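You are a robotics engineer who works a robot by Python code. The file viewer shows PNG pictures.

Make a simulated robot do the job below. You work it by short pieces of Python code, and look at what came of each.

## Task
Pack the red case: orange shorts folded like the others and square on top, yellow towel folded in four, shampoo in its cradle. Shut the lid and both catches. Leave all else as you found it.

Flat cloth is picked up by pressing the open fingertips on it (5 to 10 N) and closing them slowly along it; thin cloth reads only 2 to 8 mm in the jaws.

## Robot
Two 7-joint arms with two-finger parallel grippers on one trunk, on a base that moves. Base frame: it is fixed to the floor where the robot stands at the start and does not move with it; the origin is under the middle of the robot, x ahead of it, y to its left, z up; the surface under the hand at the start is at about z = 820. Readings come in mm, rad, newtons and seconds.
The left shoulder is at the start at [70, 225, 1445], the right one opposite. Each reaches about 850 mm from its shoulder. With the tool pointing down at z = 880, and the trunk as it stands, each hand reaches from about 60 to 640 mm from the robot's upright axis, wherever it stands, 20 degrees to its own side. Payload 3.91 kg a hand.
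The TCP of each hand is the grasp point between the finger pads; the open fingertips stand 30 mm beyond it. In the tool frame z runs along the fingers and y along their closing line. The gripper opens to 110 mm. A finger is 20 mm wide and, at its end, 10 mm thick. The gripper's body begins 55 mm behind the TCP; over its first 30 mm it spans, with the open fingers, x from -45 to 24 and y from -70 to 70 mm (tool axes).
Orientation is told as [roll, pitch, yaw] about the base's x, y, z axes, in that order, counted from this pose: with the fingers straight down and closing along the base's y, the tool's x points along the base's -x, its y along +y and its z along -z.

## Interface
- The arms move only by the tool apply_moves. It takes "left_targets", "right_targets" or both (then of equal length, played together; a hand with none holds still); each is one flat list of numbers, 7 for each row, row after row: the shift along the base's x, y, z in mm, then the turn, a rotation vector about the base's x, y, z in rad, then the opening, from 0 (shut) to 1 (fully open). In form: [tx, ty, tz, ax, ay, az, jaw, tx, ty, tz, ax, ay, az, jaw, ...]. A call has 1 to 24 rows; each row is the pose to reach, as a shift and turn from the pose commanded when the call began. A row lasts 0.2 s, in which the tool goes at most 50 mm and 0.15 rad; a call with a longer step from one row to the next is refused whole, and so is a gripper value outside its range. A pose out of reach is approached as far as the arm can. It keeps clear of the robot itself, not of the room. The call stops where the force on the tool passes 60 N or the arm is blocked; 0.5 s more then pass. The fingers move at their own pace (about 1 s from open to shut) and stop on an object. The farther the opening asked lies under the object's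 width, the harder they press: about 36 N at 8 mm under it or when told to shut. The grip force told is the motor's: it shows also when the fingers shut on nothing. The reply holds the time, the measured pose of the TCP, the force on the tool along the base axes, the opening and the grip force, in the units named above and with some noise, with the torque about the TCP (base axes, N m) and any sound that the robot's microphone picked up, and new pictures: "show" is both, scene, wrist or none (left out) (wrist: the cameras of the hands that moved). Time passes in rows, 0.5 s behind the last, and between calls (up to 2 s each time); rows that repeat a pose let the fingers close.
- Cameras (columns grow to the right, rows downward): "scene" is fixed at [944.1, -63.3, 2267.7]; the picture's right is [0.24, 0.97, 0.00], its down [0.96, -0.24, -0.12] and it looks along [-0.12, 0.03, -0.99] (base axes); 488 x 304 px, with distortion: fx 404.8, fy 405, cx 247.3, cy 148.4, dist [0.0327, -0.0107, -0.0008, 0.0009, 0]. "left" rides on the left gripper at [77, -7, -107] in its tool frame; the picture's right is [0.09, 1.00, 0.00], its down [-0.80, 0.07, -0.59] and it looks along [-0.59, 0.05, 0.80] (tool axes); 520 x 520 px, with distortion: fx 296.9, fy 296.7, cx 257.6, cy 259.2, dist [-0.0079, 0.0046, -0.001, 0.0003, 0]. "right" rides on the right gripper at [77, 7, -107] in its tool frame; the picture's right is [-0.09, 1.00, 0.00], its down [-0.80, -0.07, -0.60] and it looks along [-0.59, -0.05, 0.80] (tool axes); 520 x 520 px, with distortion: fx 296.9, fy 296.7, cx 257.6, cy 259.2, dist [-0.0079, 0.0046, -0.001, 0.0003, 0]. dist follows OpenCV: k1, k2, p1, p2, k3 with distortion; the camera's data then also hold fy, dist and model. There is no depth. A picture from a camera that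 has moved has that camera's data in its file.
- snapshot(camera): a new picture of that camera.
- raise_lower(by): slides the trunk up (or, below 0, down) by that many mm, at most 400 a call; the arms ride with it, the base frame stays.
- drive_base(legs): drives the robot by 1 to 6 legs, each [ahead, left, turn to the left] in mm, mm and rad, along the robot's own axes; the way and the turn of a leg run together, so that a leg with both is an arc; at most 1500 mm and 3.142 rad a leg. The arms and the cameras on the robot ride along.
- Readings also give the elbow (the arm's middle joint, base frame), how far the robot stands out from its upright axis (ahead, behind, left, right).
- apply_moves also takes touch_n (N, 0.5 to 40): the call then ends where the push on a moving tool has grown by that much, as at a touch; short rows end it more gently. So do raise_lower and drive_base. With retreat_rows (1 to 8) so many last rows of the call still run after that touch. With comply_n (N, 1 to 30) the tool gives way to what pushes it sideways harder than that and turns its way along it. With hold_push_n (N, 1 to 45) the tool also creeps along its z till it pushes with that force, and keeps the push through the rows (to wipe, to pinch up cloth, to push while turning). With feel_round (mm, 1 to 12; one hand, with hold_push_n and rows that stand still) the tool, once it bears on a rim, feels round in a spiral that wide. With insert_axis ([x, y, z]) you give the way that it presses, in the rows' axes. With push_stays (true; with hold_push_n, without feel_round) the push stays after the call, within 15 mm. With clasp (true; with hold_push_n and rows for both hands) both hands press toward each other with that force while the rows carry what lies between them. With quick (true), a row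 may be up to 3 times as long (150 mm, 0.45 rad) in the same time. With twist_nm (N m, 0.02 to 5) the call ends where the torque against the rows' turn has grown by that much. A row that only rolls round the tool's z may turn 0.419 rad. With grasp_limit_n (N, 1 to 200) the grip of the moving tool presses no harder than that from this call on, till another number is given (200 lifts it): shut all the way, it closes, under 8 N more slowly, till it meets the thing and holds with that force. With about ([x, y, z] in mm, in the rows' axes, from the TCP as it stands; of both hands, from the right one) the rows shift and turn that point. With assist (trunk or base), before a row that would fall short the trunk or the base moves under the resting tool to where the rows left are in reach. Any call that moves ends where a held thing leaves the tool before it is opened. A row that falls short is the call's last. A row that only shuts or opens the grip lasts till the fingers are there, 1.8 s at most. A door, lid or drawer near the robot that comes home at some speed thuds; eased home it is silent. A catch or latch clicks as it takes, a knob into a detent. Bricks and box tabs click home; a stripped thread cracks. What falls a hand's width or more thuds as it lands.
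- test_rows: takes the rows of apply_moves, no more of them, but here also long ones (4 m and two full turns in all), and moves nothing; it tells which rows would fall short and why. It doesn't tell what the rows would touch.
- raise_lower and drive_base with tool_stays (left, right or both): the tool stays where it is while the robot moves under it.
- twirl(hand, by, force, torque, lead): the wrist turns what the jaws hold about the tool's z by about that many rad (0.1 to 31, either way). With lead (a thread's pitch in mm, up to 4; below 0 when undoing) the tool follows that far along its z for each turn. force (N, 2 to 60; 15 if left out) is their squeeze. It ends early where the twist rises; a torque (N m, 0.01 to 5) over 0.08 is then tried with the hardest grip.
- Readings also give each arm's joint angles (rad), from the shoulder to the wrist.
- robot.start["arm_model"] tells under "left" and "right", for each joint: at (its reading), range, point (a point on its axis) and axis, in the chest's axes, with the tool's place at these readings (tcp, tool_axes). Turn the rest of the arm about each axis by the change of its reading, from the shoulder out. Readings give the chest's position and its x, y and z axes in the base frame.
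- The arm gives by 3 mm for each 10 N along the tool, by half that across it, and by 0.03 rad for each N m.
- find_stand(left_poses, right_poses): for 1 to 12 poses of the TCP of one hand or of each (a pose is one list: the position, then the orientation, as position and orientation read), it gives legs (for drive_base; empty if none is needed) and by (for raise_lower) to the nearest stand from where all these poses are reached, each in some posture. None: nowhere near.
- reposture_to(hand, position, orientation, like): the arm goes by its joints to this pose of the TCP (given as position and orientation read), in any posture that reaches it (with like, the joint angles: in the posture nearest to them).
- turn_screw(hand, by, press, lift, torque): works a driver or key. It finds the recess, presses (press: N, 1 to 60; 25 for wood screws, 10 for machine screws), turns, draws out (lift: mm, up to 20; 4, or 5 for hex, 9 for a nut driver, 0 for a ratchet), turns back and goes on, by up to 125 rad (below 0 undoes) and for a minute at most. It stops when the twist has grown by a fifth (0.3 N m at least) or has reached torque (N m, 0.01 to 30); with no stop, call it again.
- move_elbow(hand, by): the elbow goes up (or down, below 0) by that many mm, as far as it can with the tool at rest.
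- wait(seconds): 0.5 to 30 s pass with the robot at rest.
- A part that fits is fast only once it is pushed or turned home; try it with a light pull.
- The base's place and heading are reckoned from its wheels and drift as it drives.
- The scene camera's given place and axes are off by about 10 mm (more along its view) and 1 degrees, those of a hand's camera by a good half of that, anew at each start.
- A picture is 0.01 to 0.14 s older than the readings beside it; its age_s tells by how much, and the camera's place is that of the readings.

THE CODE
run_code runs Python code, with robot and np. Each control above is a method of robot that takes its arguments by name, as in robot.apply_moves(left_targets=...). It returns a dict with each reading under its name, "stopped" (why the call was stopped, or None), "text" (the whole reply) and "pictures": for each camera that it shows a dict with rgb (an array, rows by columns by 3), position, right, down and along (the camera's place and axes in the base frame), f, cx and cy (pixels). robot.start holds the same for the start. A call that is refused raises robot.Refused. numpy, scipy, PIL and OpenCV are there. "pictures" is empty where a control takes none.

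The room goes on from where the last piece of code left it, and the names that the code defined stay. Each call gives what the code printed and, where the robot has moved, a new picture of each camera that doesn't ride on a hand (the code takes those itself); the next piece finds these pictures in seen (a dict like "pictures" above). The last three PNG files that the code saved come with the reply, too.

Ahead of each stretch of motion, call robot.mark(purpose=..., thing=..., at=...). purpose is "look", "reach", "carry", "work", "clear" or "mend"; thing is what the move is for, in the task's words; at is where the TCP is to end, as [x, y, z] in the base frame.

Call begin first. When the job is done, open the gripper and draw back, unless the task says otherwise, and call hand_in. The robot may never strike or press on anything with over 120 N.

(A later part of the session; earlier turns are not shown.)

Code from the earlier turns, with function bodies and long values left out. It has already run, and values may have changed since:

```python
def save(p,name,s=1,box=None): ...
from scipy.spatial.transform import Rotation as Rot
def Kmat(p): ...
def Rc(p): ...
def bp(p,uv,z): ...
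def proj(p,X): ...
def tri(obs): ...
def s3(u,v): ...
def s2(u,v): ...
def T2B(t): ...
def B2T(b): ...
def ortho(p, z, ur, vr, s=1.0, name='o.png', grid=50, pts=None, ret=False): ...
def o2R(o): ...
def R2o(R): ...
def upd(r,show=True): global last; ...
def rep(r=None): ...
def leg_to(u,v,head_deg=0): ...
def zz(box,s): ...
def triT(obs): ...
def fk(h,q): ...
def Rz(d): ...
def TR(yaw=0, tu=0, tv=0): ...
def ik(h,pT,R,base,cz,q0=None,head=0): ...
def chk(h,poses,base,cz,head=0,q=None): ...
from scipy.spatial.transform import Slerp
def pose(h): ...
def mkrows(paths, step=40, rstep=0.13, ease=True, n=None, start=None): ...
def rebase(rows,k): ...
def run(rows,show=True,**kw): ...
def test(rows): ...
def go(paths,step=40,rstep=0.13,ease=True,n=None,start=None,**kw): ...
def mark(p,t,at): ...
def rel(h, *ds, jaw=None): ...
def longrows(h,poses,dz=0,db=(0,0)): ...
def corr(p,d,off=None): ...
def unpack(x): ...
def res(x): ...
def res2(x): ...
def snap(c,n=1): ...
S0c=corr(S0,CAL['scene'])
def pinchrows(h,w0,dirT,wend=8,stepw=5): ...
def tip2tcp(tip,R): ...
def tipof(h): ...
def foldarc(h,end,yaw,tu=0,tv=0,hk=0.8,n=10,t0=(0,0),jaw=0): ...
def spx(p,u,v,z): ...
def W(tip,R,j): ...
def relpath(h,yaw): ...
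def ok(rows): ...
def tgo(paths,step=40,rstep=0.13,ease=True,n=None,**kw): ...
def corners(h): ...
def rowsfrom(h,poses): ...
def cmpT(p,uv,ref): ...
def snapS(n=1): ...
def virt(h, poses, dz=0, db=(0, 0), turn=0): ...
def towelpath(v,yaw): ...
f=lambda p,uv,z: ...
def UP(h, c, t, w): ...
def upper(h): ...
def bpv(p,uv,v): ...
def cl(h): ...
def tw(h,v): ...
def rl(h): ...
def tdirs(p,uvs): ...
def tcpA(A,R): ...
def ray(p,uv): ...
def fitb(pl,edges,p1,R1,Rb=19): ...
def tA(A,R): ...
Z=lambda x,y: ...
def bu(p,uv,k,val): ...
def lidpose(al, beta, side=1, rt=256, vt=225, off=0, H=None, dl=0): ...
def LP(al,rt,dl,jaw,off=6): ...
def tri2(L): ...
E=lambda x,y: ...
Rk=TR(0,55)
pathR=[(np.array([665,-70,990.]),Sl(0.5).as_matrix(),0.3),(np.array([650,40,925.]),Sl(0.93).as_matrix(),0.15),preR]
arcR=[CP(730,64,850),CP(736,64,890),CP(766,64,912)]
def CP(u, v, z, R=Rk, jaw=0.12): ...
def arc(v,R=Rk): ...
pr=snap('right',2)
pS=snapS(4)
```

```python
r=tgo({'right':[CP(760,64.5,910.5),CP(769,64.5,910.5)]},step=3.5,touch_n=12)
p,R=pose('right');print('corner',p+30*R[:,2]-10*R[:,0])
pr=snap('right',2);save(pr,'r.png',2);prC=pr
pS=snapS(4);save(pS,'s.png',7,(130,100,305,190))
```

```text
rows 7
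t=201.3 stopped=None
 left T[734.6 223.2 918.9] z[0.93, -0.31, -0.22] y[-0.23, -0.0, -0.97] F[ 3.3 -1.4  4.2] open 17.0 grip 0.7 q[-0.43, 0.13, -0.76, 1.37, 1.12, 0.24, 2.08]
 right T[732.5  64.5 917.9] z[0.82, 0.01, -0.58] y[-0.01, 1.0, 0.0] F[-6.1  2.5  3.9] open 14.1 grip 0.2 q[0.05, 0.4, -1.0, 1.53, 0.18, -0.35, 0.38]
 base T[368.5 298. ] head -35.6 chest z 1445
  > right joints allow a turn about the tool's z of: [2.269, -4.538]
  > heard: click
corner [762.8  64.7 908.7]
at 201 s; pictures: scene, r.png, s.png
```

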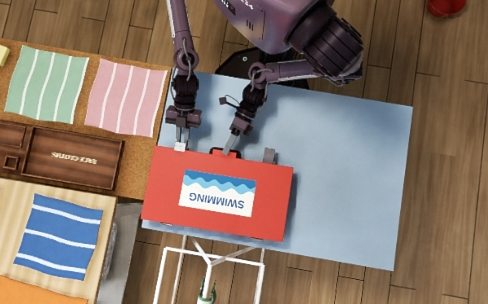

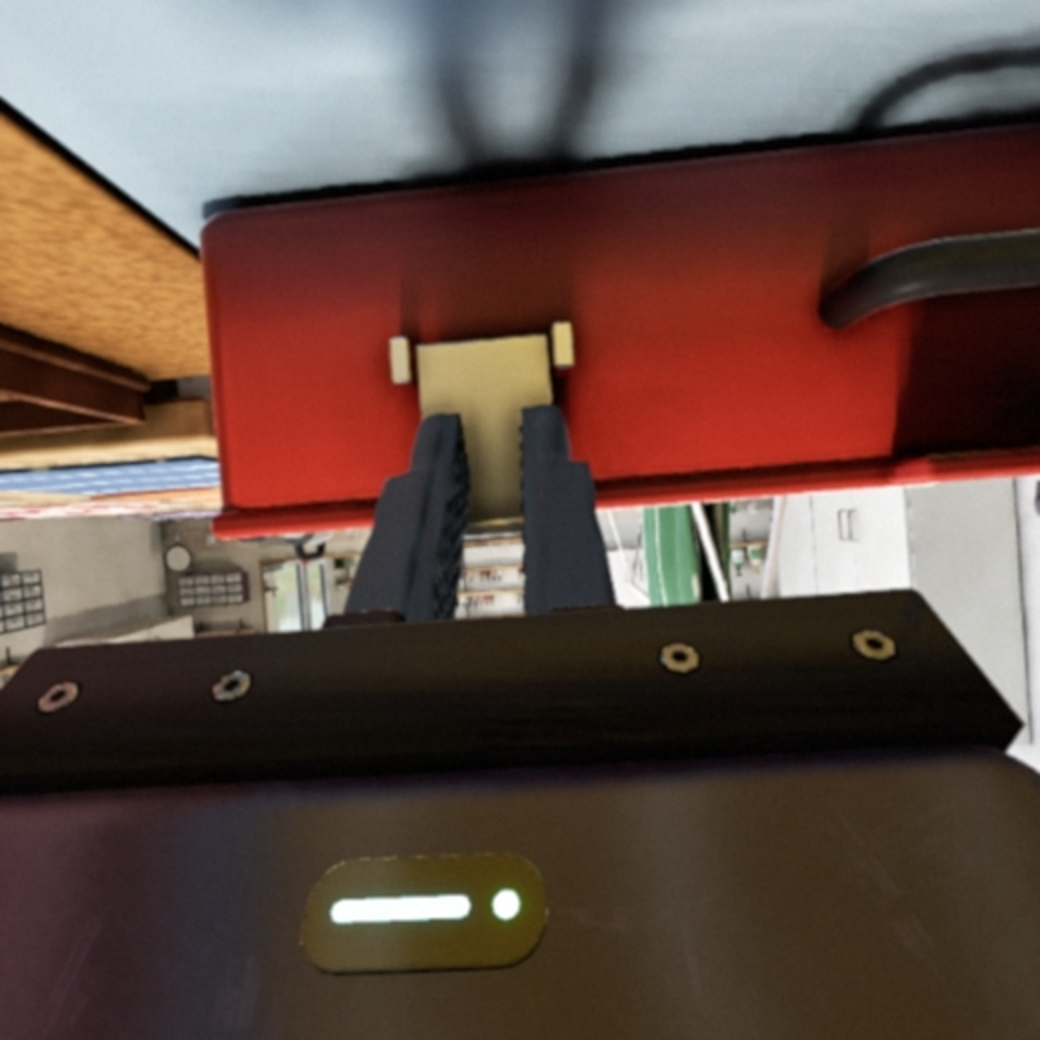

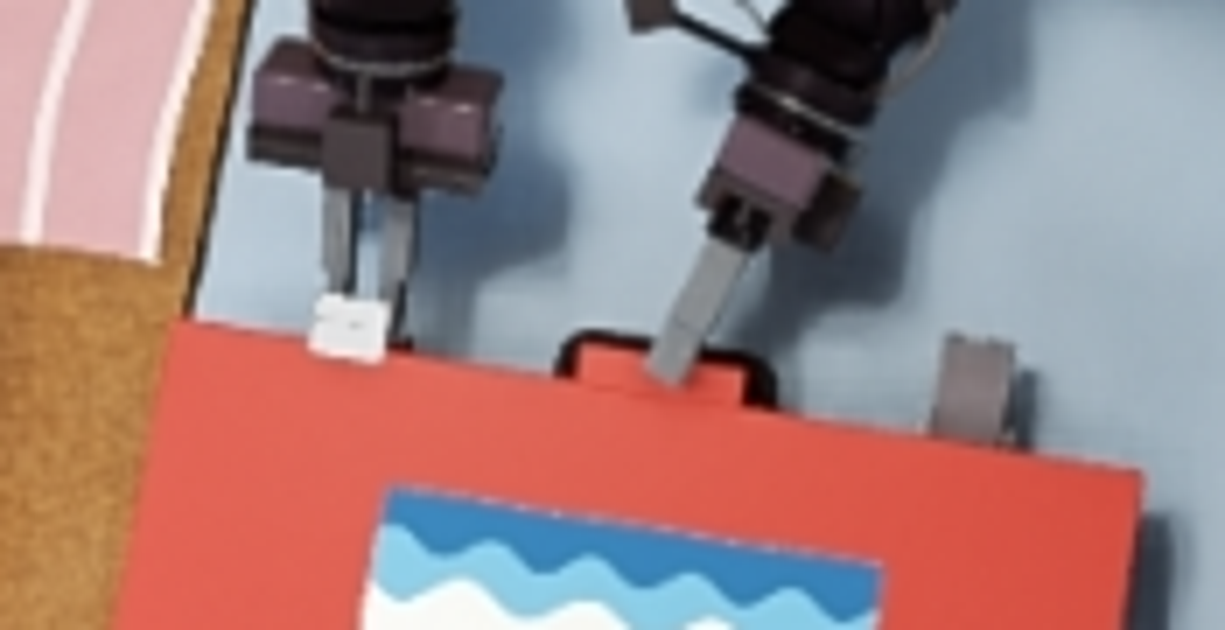

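```python
pl0,Rl0=pose('left');pr0,Rr0=pose('right')
Sl=Slerp([0,1],Rot.from_matrix([Rl0,Rk]))
preL=CP(696,362.5,880)
pathL=[(pl0+[-22,6,4],Rl0,0.15),(np.array([682,285,926.]),Sl(0.5).as_matrix(),0.13),(np.array([664,345,902.]),Sl(0.92).as_matrix(),0.12),preL]
pathR=[(pr0+[-22,0,-1],Rr0,0.12),(np.array([672,50,950.]),Rr0,0.5),(np.array([640,30,995.]),Rr0,0.9),(np.array([630,22,1010.]),Rr0,1.0)]
print(ok(mkrows({'left':pathL+arc(362.5)+[CP(762,362.5,910.5)]})))
chk('left',[(w[0].round(),w[1]) for w in pathL+arc(362.5)[1::3]],(368.6,297.9),1444,-35.6)
rows=mkrows({'left':pathL,'right':pathR},step=32,rstep=0.135);print(len(rows['left']),ok(rows))
```

```text
True
l [713. 229. 923.] err 0.0 0.000 [-0.52, 0.04, -0.67, 1.41, 1.03, 0.35, 1.98] elbow [ 449.  526. 1176.]
l [682. 285. 926.] err 0.0 0.000 [-0.68, 0.19, -0.73, 1.68, 1.07, 0.05, 1.19] elbow [ 443.  586. 1204.]
l [664. 345. 902.] err 0.0 0.000 [-0.76, 0.15, -0.65, 1.68, 1.12, -0.05, 0.57] elbow [ 420.  588. 1217.]
l [666. 362. 889.] err 0.0 0.000 [-0.77, 0.13, -0.61, 1.64, 1.11, -0.05, 0.47] elbow [ 417.  584. 1217.]
l [683. 362. 869.] err 0.0 0.000 [-0.71, 0.13, -0.58, 1.55, 1.07, -0.06, 0.52] elbow [ 428.  576. 1206.]
l [701. 362. 897.] err 0.0 0.000 [-0.73, 0.18, -0.57, 1.69, 1.08, -0.12, 0.45] elbow [ 432.  591. 1212.]
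14 True
at 201 s; pictures: scene
```

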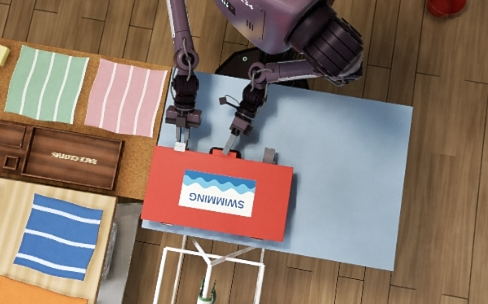

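```python
mark('reach','left catch',arc(362.5)[2][0])
r=run(rows)
pl=snap('left',2);save(pl,'l.png',2);plH=pl
pr=snap('right',2);save(pr,'r.png',2);prD=pr
pS=snapS(4);save(pS,'s.png',7,(130,100,305,190))
```

```text
rows 14
t=204.8 stopped=None
 left T[666.9 363.1 888.6] z[0.82, 0.0, -0.57] y[0.0, 1.0, 0.01] F[ 2.5 -0.8  3.6] open 13.8 grip 0.1 q[-0.69, 0.28, -0.77, 1.62, 1.25, -0.17, 0.57]
 right T[ 634.9   22.5 1011.6] z[0.82, -0.0, -0.57] y[0.0, 1.0, -0.0] F[2.4 2.2 3.4] open 110.1 grip 0.0 q[-0.15, 0.84, -0.92, 2.07, 0.21, -0.44, 0.48]
 base T[368.6 297.9] head -35.6 chest z 1444
  > left joints allow a turn about the tool's z of: [3.665, -2.618]
  > right joints allow a turn about the tool's z of: [3.142, -3.84]
at 205 s; pictures: scene, l.png, r.png, s.png
```

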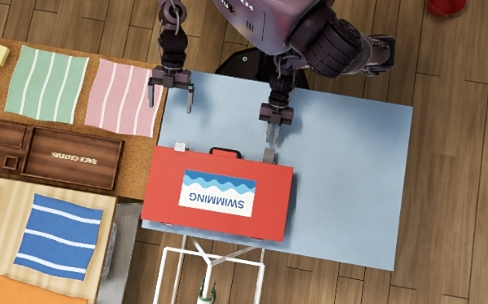

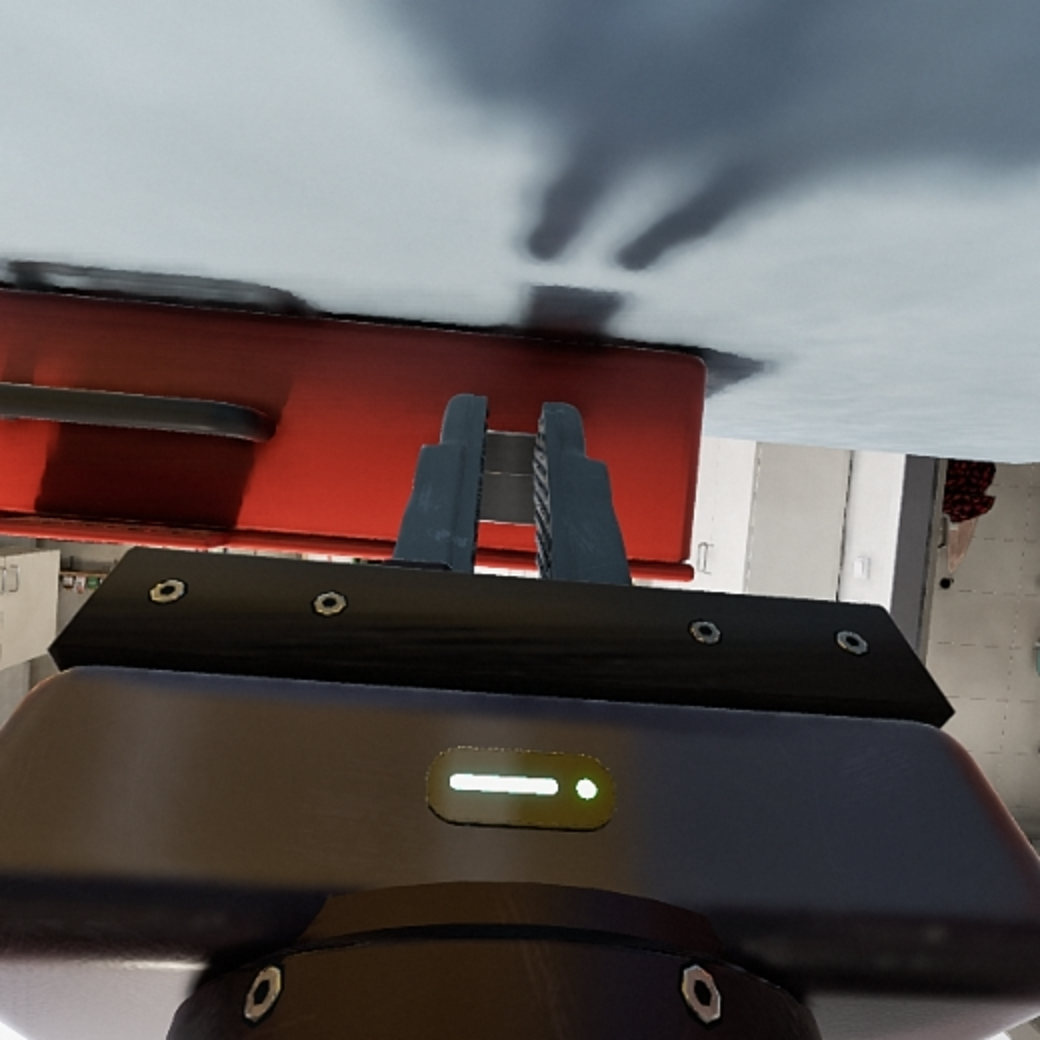

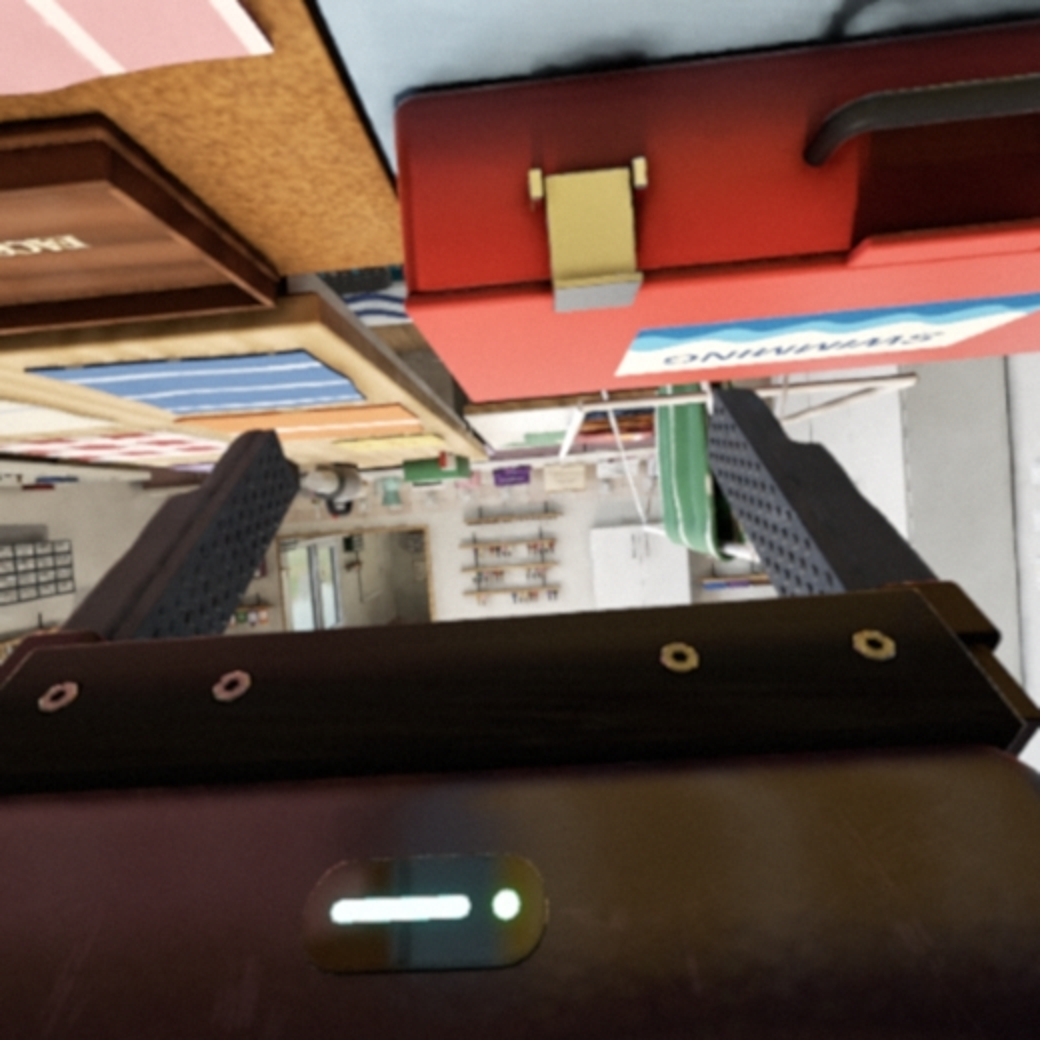

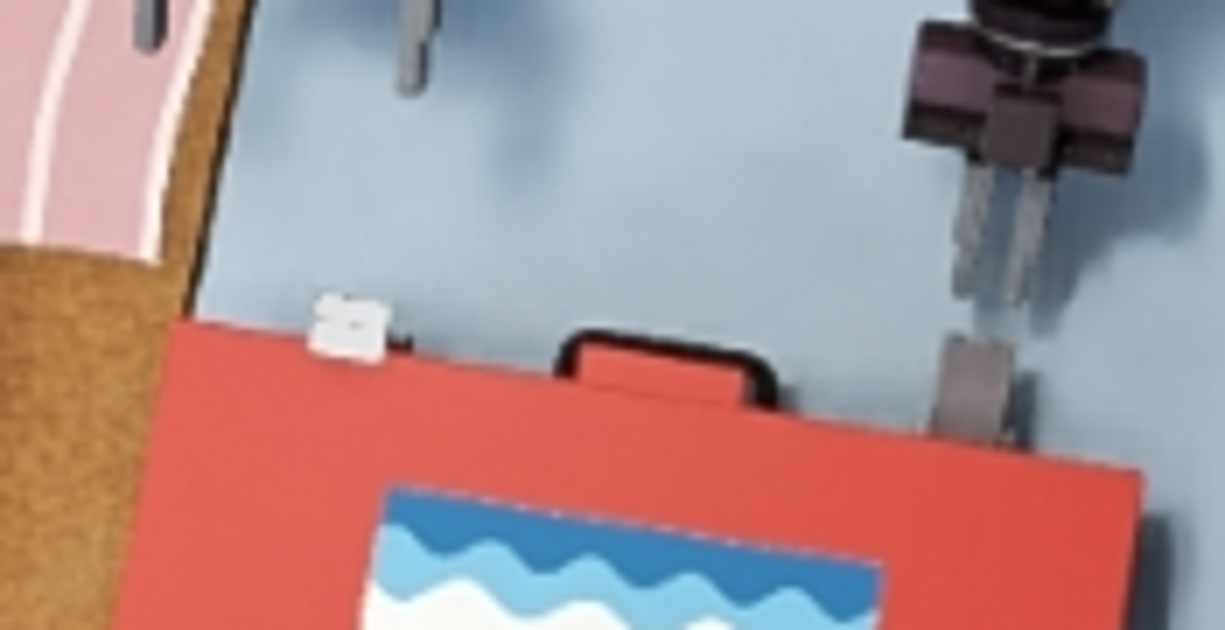

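```python
hb=bu(plH,s2(510,432),0,712.5);print(hb,bu(plH,s2(506,522),0,718))
assert abs(hb[2]-868)<2.5
mark('work','left catch',CP(762,363,910.5)[0])
rows=mkrows({'left':arc(363)[1:]},step=13,ease=False)
a=rows['left'];pl0=pose('left')[0]
ext=np.array([np.r_[T2B(CP(u,363,910.5)[0]-pl0),a[-1,3:]] for u in (757,760.5,763,764.5)])
rows={'left':np.r_[a,ext]};print(len(rows['left']));assert ok(rows)
r=run(rows)
p,R=pose('left');print('corner',p+30*R[:,2]-10*R[:,0])
pl=snap('left',2);save(pl,'l.png',2);plI=pl
pS=snapS(4);save(pS,'s.png',7,(130,100,305,190))
```

```text
[712.5 364.  868.2] [718.  365.1 896.5]
12
rows 12
t=207.5 stopped=None
 left T[731.4 363.  919.5] z[0.82, 0.0, -0.58] y[-0.01, 1.0, -0.0] F[-1.  -0.4  3.1] open 13.8 grip 0.1 q[-0.66, 0.37, -0.67, 1.78, 1.18, -0.3, 0.5]
 right T[ 634.3   22.5 1011.6] z[0.82, -0.0, -0.57] y[0.0, 1.0, -0.0] F[2.3 2.3 3.4] open 110.1 grip 0.0 q[-0.15, 0.84, -0.92, 2.07, 0.21, -0.44, 0.48]
 base T[368.6 297.9] head -35.6 chest z 1444
  > left joints allow a turn about the tool's z of: [3.665, -2.793]
  > heard: click
corner [761.7 363.2 910.4]
at 207 s; pictures: scene, l.png, s.png
```

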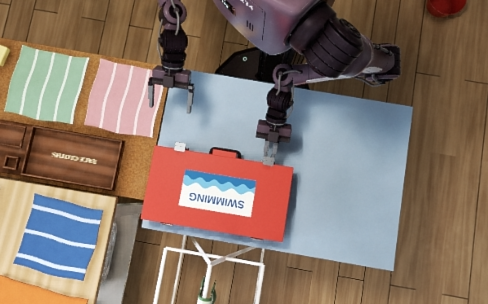

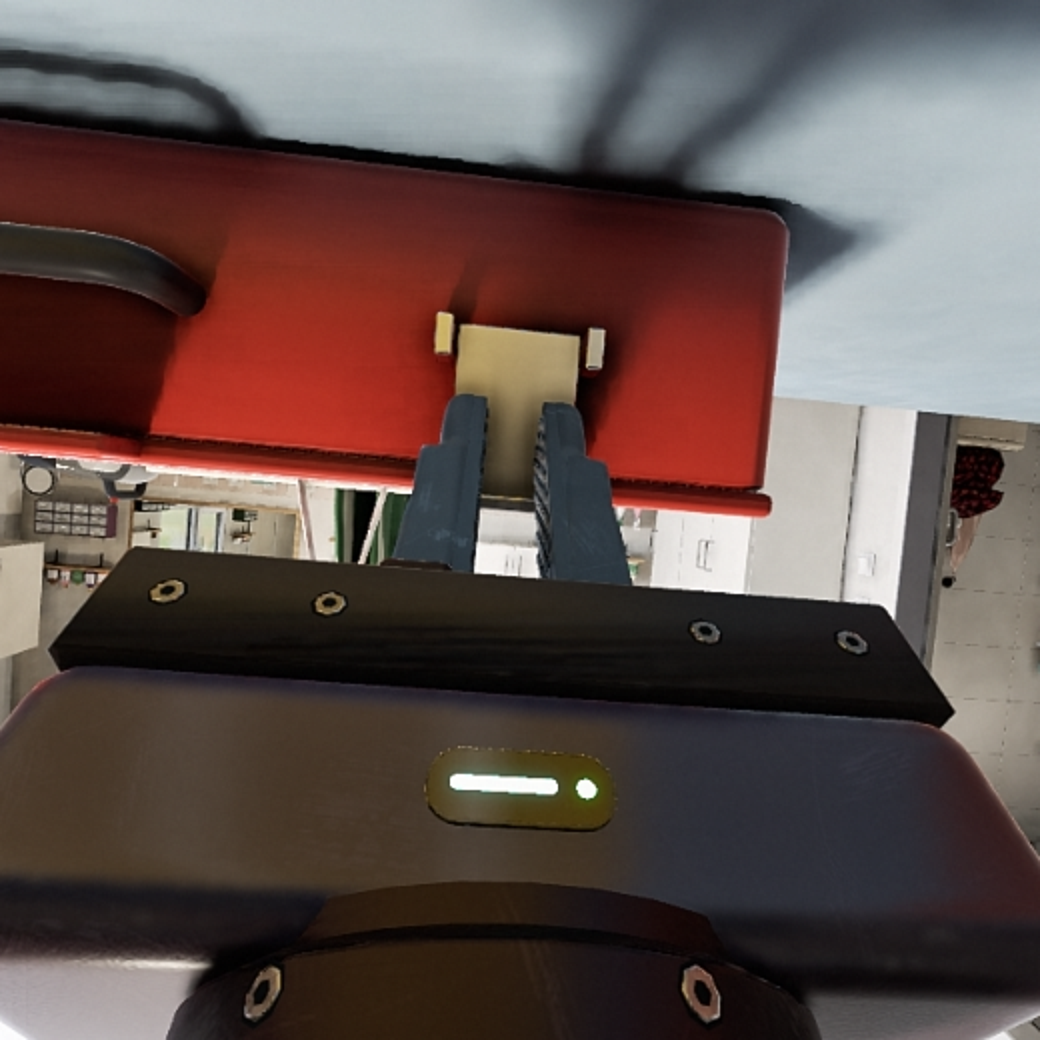

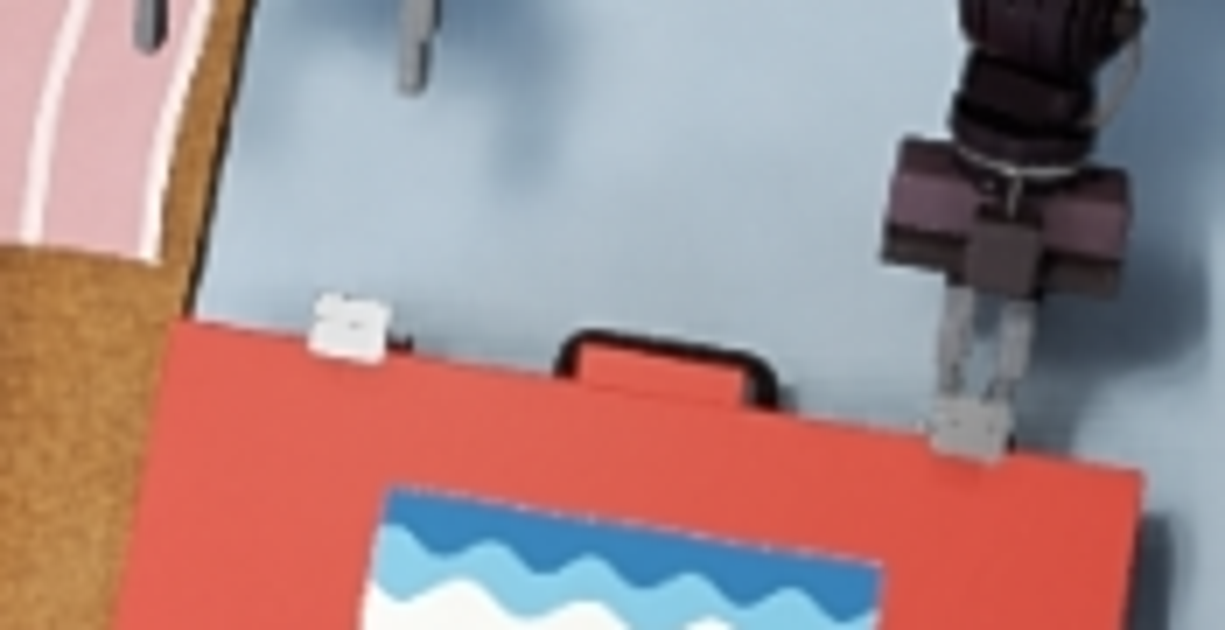

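```python
pl0,Rl0=pose('left')
pathL=[(pl0+[-22,0,-1],Rl0,0.12),(np.array([680,368,950.]),Rl0,0.6),(np.array([660,375,980.]),Rl0,1.0)]
mark('clear','left catch',pathL[-1][0])
r=tgo({'left':pathL},step=25)
pl=snap('left',2);save(pl,'l.png',2);plJ=pl
pS=snapS(6)
save(np.concatenate([S0c['rgb'],pS['rgb']],0),'s.png',2)
ortho(pS,924,(720,830),(-30,460),2.8,'o.png',grid=20)
```

```text
rows 6
t=209.2 stopped=None
 left T[661.9 374.5 979.7] z[0.82, 0.0, -0.58] y[-0.0, 1.0, 0.0] F[ 4.1 -1.1  2.7] open 109.4 grip 0.2 q[-0.9, 0.33, -0.73, 2.02, 1.29, -0.14, 0.34]
 right T[ 635.    22.6 1011.6] z[0.82, -0.0, -0.57] y[0.0, 1.0, -0.0] F[2.3 2.6 3.7] open 110.1 grip 0.0 q[-0.15, 0.84, -0.92, 2.06, 0.21, -0.44, 0.48]
 base T[368.6 297.9] head -35.6 chest z 1444
  > left joints allow a turn about the tool's z of: [3.316, -2.793]
at 209 s; pictures: scene, l.png, s.png, o.png
```

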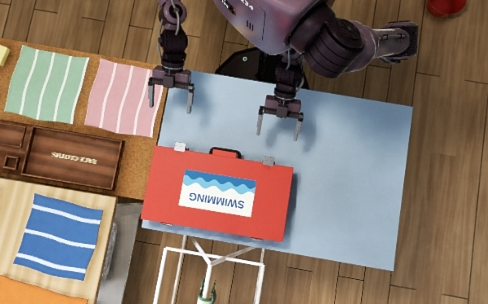

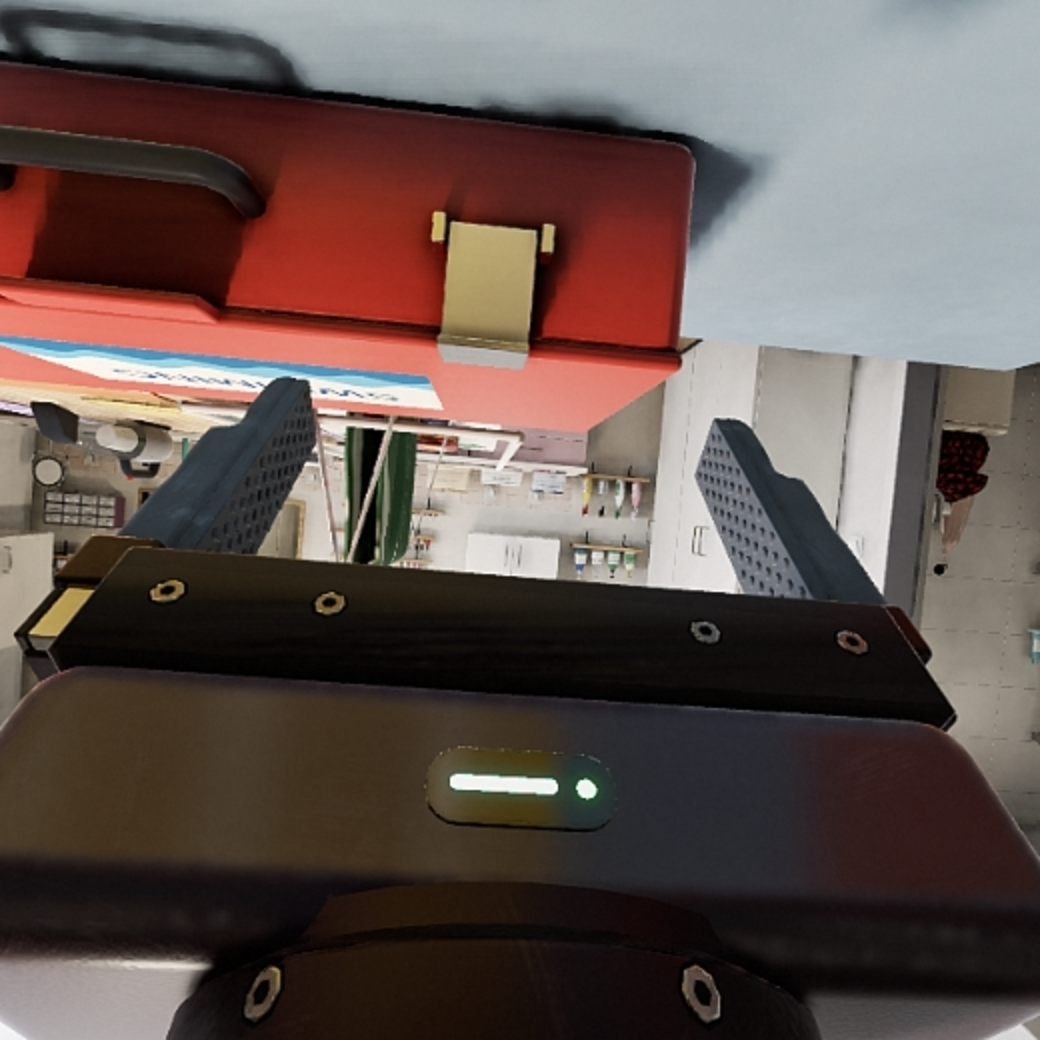

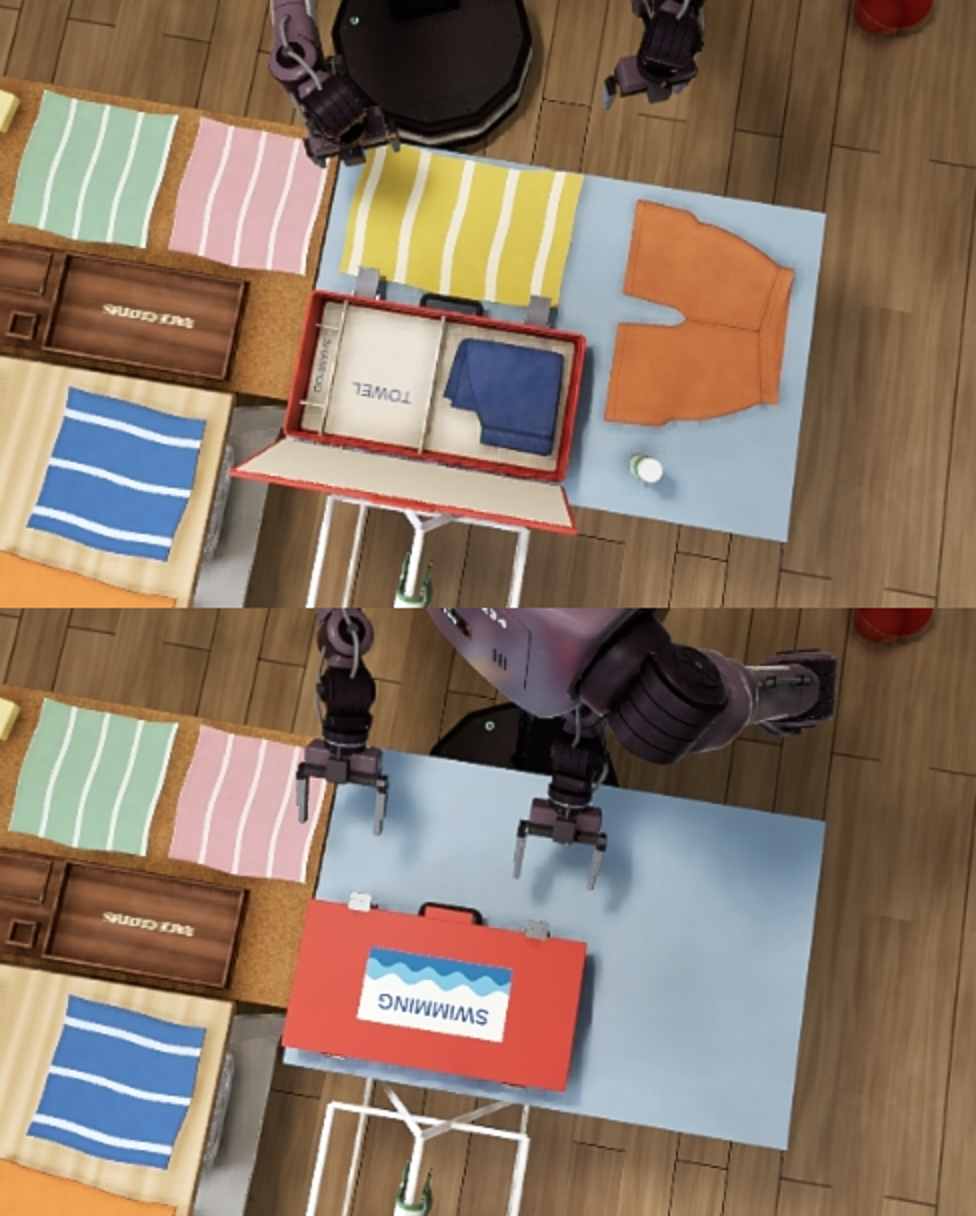

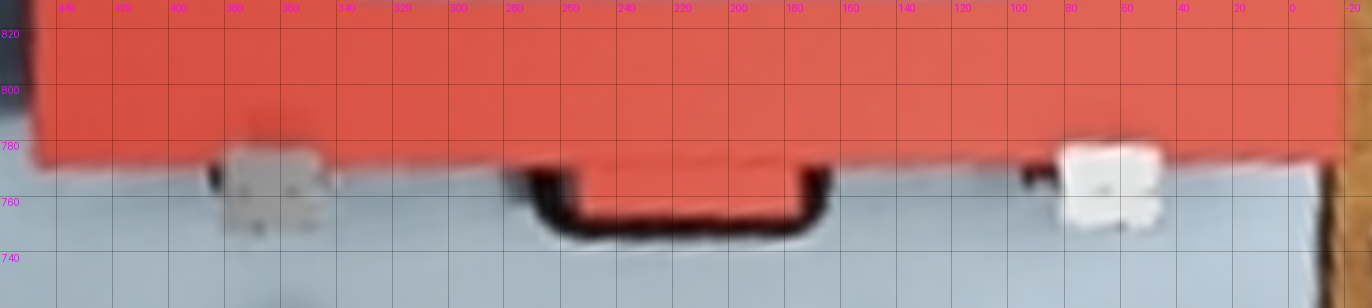

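Request:
hand_in()

```text
Handed in.
```

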